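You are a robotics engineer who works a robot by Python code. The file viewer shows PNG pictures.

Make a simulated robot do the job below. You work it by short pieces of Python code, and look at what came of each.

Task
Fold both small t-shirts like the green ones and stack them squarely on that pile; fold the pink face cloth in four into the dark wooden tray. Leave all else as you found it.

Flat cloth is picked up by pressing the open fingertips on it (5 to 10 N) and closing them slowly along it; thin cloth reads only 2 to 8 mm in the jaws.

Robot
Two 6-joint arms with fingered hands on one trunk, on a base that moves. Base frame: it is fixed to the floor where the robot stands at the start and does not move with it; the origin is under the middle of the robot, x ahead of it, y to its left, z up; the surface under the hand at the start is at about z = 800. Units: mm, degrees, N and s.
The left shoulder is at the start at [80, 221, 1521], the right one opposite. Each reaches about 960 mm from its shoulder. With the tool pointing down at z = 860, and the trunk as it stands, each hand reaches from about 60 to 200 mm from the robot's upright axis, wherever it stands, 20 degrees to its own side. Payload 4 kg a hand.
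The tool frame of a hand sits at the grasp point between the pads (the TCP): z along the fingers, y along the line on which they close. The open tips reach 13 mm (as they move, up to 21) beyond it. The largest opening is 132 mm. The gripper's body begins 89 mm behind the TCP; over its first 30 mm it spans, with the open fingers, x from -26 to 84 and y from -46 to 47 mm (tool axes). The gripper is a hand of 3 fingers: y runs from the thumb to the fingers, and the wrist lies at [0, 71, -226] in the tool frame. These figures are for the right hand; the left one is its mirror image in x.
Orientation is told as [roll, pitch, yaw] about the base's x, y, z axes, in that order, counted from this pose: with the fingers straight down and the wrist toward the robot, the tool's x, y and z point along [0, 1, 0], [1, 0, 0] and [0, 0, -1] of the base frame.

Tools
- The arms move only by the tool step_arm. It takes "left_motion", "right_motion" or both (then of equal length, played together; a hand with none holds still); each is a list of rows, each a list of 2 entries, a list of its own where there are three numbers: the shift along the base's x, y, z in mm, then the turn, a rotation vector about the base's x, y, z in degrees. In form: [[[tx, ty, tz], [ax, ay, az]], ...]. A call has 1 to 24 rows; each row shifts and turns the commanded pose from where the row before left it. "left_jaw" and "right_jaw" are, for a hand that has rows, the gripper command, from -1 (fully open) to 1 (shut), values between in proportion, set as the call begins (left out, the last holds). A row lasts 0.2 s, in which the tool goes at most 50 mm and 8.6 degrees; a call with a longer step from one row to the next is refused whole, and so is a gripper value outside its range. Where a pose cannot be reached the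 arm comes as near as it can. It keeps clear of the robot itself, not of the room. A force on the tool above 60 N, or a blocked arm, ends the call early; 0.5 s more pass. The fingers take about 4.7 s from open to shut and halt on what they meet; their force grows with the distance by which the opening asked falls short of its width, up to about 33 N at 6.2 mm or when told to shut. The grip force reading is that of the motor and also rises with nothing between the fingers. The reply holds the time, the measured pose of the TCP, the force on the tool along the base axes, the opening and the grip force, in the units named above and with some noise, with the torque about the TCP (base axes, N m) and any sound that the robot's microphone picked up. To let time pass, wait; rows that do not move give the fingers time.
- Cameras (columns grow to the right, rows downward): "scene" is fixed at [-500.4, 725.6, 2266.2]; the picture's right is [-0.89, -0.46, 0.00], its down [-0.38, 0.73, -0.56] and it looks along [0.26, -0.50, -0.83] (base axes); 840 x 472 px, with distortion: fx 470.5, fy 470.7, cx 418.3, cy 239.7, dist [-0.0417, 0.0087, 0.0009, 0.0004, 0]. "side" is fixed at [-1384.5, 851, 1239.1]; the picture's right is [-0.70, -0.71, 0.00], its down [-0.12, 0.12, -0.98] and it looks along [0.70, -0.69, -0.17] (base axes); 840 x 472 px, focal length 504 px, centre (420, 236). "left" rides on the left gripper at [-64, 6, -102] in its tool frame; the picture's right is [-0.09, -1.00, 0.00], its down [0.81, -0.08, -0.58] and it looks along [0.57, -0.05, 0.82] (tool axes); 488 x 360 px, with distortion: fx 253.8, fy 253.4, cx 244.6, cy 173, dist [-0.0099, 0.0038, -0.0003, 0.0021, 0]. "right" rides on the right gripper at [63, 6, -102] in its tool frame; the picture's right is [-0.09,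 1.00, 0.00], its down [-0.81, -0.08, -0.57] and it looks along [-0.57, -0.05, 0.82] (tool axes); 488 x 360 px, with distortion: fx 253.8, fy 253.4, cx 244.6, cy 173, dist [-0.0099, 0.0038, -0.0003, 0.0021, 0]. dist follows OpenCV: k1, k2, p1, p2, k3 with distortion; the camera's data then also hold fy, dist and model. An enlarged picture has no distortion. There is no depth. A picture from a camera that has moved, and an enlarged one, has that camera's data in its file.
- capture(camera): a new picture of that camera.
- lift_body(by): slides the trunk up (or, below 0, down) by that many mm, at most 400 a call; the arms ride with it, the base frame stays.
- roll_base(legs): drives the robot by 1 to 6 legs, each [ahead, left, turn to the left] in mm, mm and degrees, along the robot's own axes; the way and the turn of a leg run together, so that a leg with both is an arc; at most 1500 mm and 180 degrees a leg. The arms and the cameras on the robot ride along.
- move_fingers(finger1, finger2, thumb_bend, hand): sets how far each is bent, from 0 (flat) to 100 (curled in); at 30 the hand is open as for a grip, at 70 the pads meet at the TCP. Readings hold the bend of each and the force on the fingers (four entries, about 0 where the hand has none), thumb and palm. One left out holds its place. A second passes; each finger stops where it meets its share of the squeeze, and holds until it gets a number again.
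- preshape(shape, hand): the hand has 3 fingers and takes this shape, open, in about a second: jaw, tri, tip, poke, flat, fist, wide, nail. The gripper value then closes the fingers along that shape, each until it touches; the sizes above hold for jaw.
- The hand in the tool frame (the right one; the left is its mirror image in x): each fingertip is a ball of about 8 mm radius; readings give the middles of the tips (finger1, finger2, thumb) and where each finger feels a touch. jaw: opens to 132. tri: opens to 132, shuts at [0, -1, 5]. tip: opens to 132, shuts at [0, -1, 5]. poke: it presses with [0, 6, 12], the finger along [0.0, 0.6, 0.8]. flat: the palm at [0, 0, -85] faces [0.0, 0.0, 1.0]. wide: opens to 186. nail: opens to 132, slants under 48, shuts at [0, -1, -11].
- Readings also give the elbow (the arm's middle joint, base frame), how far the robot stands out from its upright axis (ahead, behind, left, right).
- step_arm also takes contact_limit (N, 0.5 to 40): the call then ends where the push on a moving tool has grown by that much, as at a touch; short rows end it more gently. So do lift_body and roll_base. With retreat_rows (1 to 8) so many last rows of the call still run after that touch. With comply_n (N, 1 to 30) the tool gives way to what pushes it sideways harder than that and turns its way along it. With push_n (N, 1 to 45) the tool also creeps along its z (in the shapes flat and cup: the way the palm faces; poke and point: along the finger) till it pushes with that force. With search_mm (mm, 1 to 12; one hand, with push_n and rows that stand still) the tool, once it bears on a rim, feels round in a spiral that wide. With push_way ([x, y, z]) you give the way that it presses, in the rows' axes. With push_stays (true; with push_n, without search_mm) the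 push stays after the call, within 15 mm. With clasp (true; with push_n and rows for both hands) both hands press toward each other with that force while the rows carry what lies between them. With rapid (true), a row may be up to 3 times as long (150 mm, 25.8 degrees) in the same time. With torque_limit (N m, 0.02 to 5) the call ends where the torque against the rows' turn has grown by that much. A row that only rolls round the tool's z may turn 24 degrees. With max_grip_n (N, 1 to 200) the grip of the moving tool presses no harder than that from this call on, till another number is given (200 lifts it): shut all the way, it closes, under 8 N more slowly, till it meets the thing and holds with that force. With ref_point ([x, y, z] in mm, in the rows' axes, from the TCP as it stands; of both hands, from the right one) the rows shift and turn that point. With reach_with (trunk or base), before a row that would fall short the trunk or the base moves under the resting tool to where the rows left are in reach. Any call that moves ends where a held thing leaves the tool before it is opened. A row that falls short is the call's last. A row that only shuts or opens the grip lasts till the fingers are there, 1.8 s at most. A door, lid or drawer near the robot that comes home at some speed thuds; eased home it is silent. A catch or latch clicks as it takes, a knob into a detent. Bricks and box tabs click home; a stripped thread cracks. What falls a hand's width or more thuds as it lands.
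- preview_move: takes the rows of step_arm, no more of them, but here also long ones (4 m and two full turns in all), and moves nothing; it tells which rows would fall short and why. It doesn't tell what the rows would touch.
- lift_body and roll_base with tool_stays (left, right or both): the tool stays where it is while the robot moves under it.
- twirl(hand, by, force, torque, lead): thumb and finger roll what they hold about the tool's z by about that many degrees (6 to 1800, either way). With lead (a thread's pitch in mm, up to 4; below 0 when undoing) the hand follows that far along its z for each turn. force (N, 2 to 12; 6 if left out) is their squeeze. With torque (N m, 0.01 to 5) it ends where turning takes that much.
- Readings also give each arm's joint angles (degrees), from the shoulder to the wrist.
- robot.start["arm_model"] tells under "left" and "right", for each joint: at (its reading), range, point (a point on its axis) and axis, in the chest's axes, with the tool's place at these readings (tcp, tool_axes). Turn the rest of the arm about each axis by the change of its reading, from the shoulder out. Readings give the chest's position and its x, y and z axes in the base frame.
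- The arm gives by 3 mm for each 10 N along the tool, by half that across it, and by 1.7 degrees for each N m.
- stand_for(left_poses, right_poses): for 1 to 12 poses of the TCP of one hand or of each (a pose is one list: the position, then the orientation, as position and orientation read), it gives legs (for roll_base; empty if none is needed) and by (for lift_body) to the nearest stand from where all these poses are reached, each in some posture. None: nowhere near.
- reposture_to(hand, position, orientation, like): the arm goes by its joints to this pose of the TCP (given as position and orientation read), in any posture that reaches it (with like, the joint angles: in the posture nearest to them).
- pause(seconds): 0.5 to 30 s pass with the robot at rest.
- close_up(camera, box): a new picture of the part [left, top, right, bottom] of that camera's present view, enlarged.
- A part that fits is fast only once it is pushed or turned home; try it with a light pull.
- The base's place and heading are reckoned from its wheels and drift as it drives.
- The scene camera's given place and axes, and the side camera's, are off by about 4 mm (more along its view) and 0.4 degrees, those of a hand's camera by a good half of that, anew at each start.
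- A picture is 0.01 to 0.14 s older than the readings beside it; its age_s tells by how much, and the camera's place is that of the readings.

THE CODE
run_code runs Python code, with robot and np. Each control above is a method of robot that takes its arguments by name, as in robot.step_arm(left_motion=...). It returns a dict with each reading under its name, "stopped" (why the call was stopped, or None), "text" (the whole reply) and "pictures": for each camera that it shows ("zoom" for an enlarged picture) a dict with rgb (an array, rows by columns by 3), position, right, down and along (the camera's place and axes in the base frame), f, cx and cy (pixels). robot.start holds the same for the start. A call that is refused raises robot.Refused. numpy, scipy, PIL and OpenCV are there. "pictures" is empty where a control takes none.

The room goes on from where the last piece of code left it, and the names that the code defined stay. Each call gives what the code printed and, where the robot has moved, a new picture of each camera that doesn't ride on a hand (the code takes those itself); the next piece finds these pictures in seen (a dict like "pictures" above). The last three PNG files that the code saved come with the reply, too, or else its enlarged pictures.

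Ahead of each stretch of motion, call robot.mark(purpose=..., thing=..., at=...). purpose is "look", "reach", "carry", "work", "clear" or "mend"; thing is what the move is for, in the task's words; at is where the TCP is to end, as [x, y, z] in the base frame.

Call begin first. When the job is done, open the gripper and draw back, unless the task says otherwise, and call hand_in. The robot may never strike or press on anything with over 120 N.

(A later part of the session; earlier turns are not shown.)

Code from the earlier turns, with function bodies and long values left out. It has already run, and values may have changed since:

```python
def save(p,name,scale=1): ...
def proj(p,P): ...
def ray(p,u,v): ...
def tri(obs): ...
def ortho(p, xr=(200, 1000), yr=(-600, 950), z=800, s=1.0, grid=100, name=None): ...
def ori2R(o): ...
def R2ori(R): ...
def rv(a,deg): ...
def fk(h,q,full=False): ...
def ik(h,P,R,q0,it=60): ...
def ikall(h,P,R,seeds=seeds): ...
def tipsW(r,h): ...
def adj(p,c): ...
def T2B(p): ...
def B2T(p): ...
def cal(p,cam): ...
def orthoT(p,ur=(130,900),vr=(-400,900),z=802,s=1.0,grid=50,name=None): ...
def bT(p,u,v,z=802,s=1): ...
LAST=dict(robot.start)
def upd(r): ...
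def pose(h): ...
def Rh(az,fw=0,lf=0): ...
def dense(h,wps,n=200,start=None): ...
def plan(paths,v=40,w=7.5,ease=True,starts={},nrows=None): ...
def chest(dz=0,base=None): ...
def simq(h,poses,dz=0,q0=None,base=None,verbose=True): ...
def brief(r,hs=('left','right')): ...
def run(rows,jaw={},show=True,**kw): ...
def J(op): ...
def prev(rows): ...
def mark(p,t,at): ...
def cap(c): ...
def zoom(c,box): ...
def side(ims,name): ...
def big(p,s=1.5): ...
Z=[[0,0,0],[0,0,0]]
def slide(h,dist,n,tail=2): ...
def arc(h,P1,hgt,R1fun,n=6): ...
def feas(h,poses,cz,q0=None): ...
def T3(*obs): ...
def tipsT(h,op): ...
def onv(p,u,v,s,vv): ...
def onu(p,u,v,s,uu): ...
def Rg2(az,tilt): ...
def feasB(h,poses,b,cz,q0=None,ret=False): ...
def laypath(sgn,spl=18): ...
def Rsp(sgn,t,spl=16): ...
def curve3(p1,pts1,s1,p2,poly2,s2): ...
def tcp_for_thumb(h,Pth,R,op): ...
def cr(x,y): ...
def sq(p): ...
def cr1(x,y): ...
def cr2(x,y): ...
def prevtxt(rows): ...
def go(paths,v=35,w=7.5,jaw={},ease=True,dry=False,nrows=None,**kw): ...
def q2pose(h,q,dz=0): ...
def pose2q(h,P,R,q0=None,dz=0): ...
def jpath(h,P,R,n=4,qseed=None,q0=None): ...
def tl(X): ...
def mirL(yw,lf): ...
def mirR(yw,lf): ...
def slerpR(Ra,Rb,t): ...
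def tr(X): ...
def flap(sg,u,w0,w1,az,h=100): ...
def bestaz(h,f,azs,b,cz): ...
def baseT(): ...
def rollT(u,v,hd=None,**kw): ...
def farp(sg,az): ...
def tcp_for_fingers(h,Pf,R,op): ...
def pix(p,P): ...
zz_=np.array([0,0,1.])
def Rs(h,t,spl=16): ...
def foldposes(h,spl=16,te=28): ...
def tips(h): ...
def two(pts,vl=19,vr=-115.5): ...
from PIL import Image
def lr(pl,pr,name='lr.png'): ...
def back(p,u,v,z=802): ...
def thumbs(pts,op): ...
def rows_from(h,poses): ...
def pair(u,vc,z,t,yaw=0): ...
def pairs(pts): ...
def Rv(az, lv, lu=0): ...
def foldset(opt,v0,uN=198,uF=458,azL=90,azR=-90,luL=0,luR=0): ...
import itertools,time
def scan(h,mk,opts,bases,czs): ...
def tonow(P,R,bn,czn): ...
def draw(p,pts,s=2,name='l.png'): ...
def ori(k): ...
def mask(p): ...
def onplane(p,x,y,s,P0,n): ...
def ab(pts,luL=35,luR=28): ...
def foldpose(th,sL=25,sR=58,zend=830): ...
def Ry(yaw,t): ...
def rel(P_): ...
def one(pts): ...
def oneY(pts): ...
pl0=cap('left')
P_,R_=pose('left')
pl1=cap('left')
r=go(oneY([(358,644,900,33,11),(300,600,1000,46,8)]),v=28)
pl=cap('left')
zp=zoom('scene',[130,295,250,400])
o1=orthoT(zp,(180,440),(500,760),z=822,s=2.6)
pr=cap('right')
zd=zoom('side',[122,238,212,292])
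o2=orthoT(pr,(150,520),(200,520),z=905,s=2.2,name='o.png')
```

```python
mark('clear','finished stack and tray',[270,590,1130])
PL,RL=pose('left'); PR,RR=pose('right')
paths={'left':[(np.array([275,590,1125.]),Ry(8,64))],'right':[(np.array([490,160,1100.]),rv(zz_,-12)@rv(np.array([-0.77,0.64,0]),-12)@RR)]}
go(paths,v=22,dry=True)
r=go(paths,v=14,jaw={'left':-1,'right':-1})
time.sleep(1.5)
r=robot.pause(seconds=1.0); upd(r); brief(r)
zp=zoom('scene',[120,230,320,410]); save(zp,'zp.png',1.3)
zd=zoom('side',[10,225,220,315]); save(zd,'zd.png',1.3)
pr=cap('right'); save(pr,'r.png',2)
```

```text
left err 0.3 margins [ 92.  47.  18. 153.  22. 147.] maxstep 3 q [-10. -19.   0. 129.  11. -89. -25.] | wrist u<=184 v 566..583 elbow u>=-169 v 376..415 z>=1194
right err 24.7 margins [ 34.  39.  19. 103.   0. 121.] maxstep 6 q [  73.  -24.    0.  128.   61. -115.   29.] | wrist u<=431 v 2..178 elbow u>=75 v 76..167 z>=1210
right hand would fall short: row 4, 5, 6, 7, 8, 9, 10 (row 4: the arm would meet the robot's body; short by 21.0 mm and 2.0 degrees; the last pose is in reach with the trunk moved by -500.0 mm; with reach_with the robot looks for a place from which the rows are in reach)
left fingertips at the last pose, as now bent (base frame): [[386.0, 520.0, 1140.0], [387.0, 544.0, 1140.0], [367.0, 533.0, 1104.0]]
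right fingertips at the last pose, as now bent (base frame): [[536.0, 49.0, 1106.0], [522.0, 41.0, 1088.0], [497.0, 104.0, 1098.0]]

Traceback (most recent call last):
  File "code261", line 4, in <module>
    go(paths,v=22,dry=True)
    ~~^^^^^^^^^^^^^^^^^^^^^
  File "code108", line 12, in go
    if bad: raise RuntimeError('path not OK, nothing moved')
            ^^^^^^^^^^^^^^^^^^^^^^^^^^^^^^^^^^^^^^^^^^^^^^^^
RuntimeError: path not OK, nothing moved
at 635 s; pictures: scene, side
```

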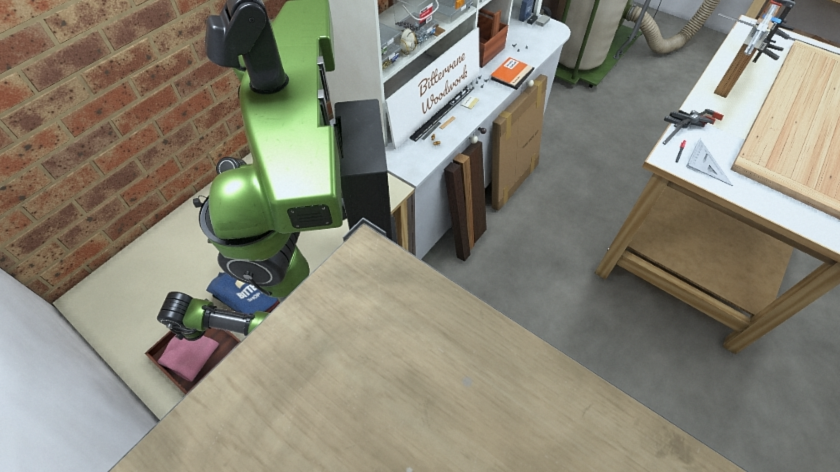

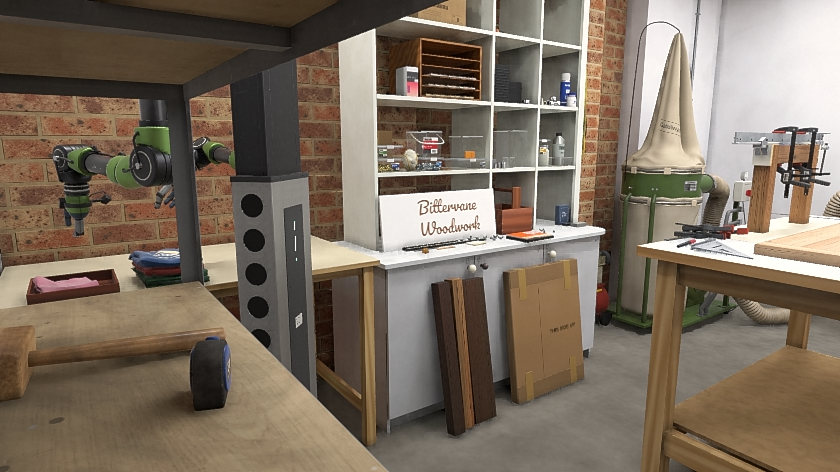

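```python
b0=baseT(); sh=np.array([b0[0],b0[1],0])+rv(zz_,b0[2])@np.array([74,-220,0.])
Q_=sh+rv(zz_,-28)@(PR-sh)*np.array([1.1,1.1,1])+[0,0,45]; print(np.round(Q_))
paths={'left':[(np.array([275,590,1125.]),Ry(8,64))],'right':[(Q_,rv(zz_,-28)@RR)]}
r=go(paths,v=14,jaw={'left':-1,'right':-1})
if min(LAST['left_opening'],LAST['right_opening'])<125:
    r=robot.pause(seconds=1.5); upd(r); brief(r)
zp=zoom('scene',[120,230,320,410]); save(zp,'zp.png',1.3)
zd=zoom('side',[10,225,220,315]); save(zd,'zd.png',1.3)
pl=cap('left'); pr=cap('right'); lr(pl,pr)
```

```text
[ 570.  196. 1085.]
left err 0.1 margins [ 92.  47.  18. 153.  22. 147.] maxstep 2 q [-10. -19.   0. 129.  11. -89. -25.] | wrist u<=185 v 566..583 elbow u>=-169 v 376..416 z>=1194
right err 0.3 margins [ 57.  44.  22. 113.  18. 111.] maxstep 2 q [ 50. -16.   0. 124.  51. -96.  61.] | wrist u<=476 v 82..184 elbow u>=106 v 75..116 z>=1199
t 638.2 stopped: None
  left [ 276.   589.3 1123.4] az 8 zdir [ 0.89  0.12 -0.44] F [-1.5 -0.2 -2.3] open 131.4 grip 0.1 ff [0.0, 0.0, 0.0, 0.0, 0.0, 0.1]
  right [ 569.3  195.5 1085.2] az -68 zdir [ 0.53  0.21 -0.82] F [-0.6  0.3  0.1] open 131.8 grip 0.2 ff [0.0, 0.0, 0.1, 0.1, 0.1, 0.1]
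at 638 s; pictures: scene, side, zp.png, zd.png, lr.png
```

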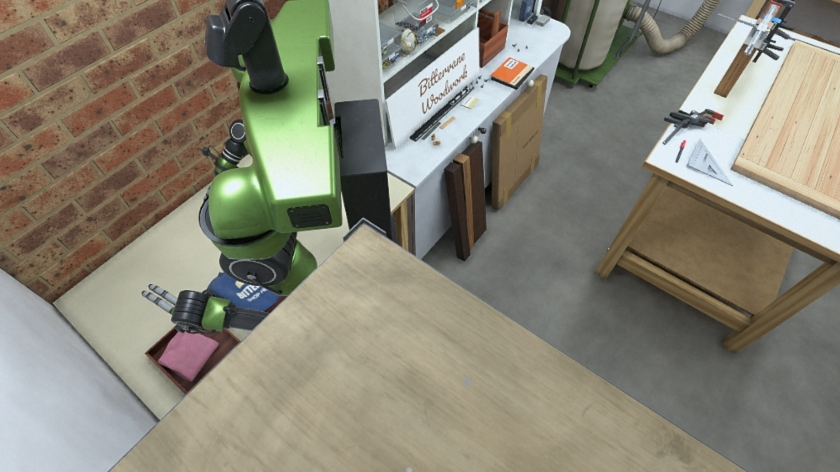

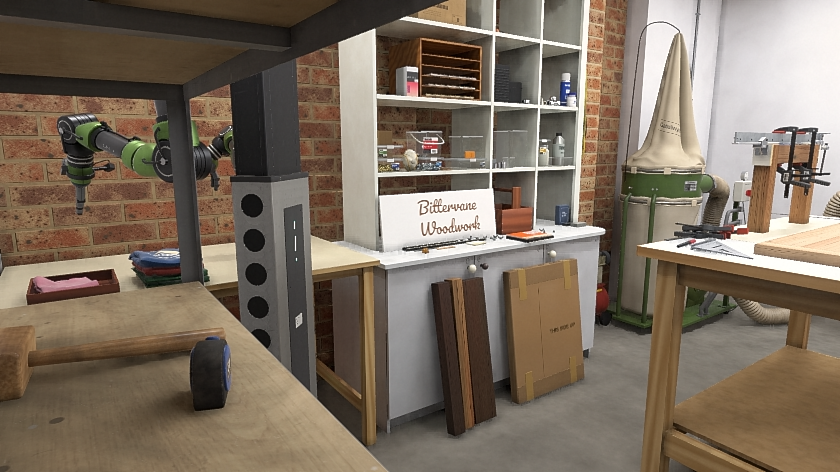

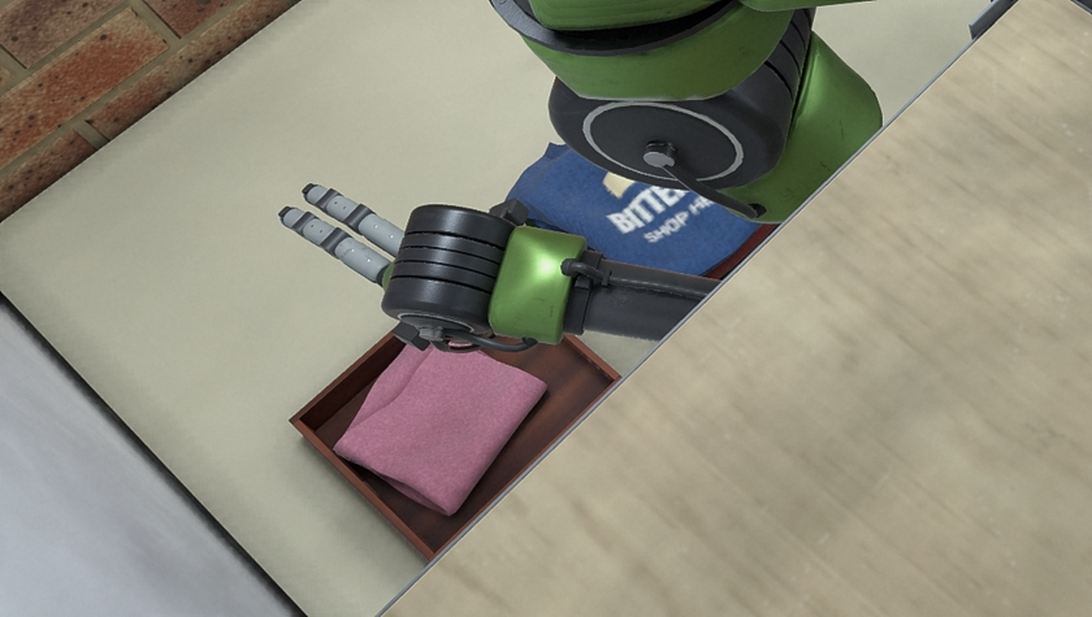

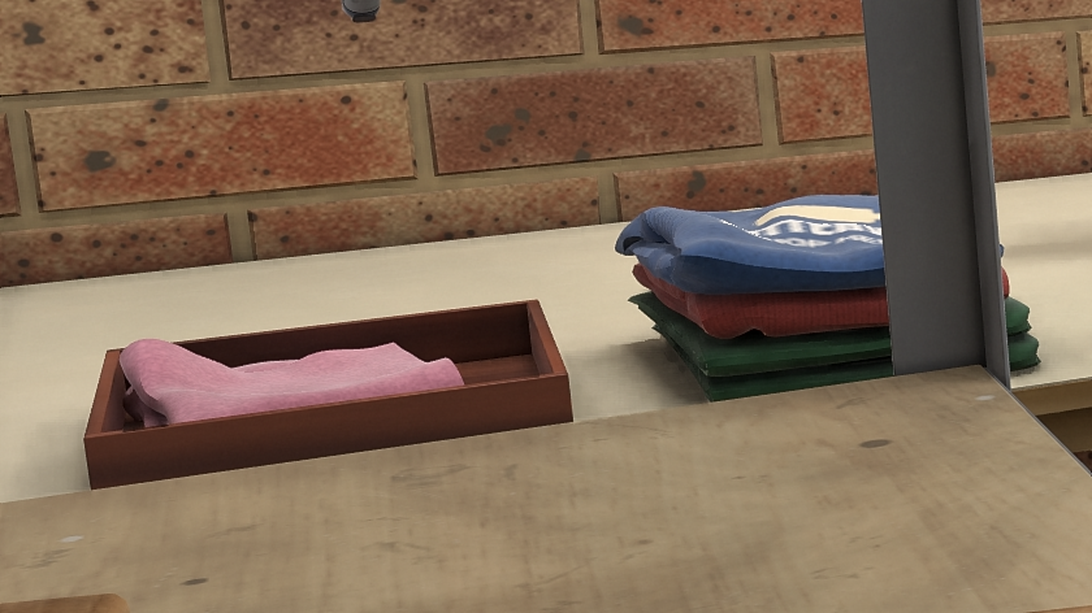

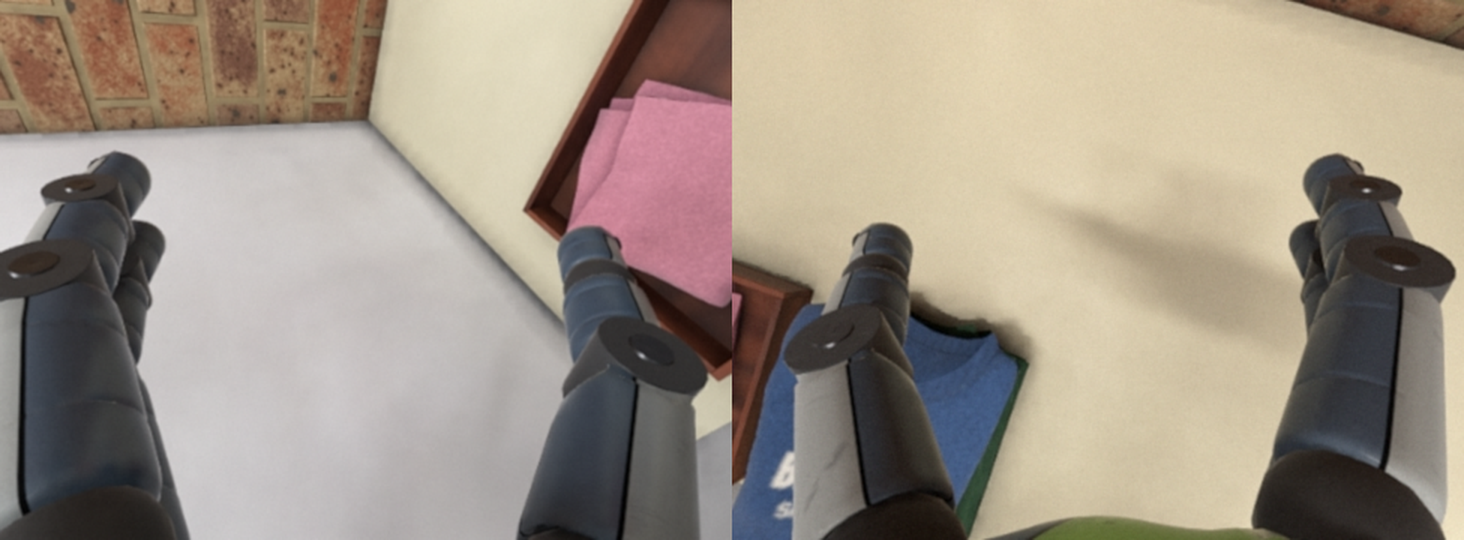

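```python
st=robot.start['pictures']
a=np.vstack([st['scene']['rgb'],st['side']['rgb']]); b=np.vstack([cap('scene')['rgb'],cap('side')['rgb']])
Image.fromarray(np.hstack([a,b])).save('cmp.png')
```

```text
at 638 s; pictures: cmp.png
```

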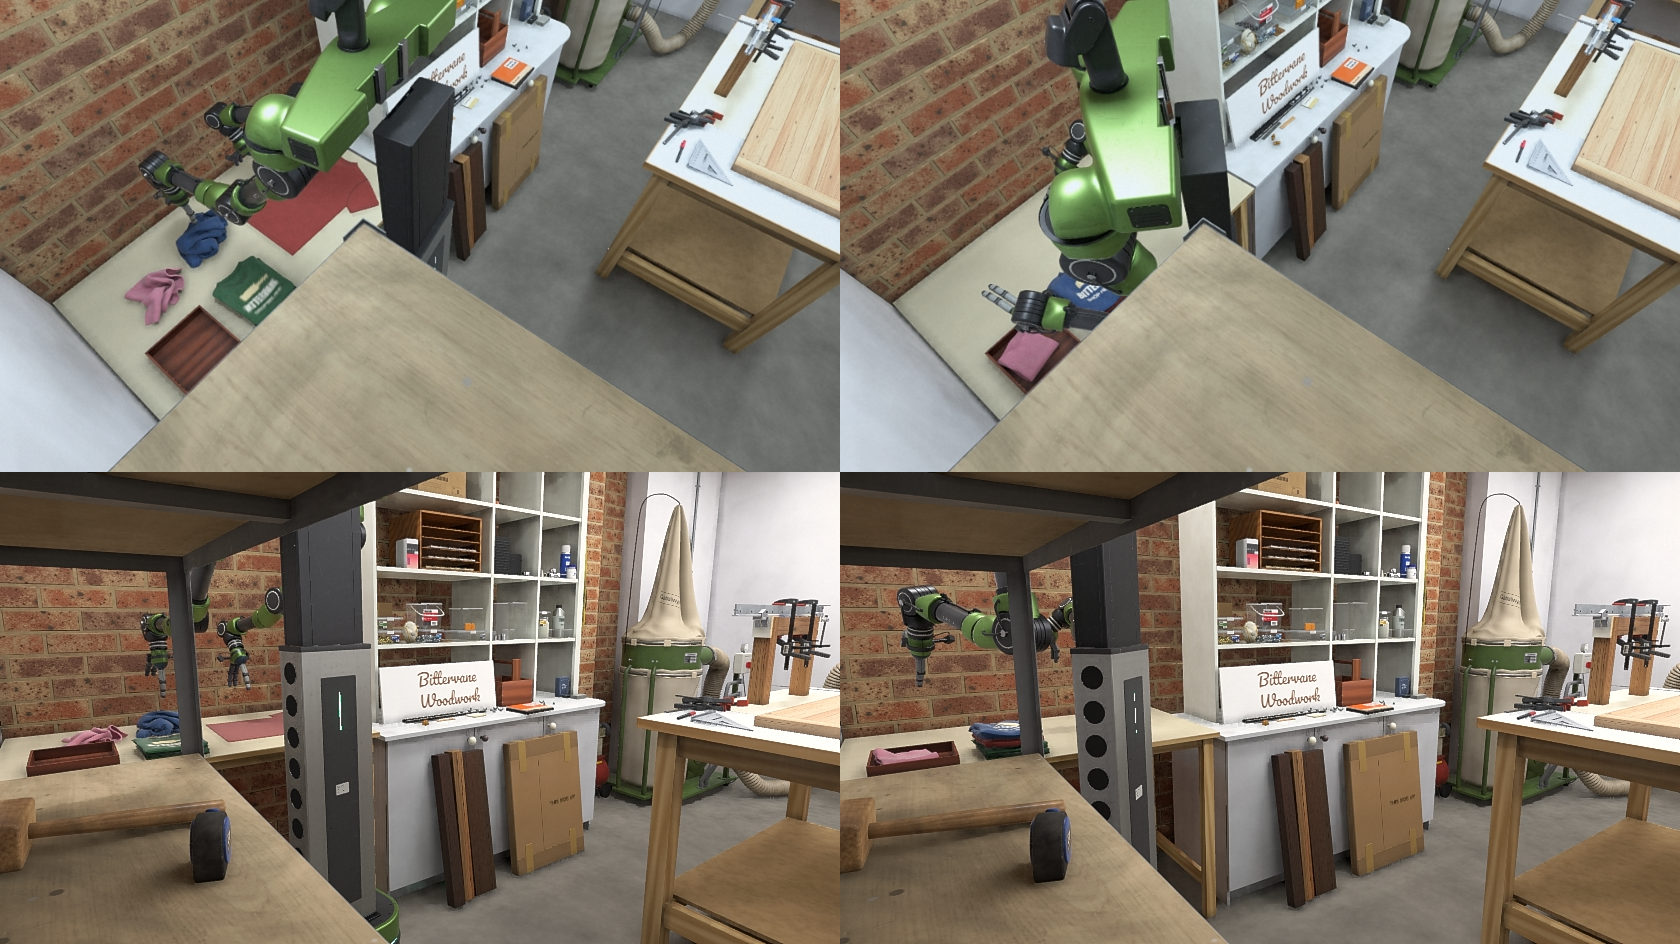

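Request:
hand_in()

```text
Handed in.
```

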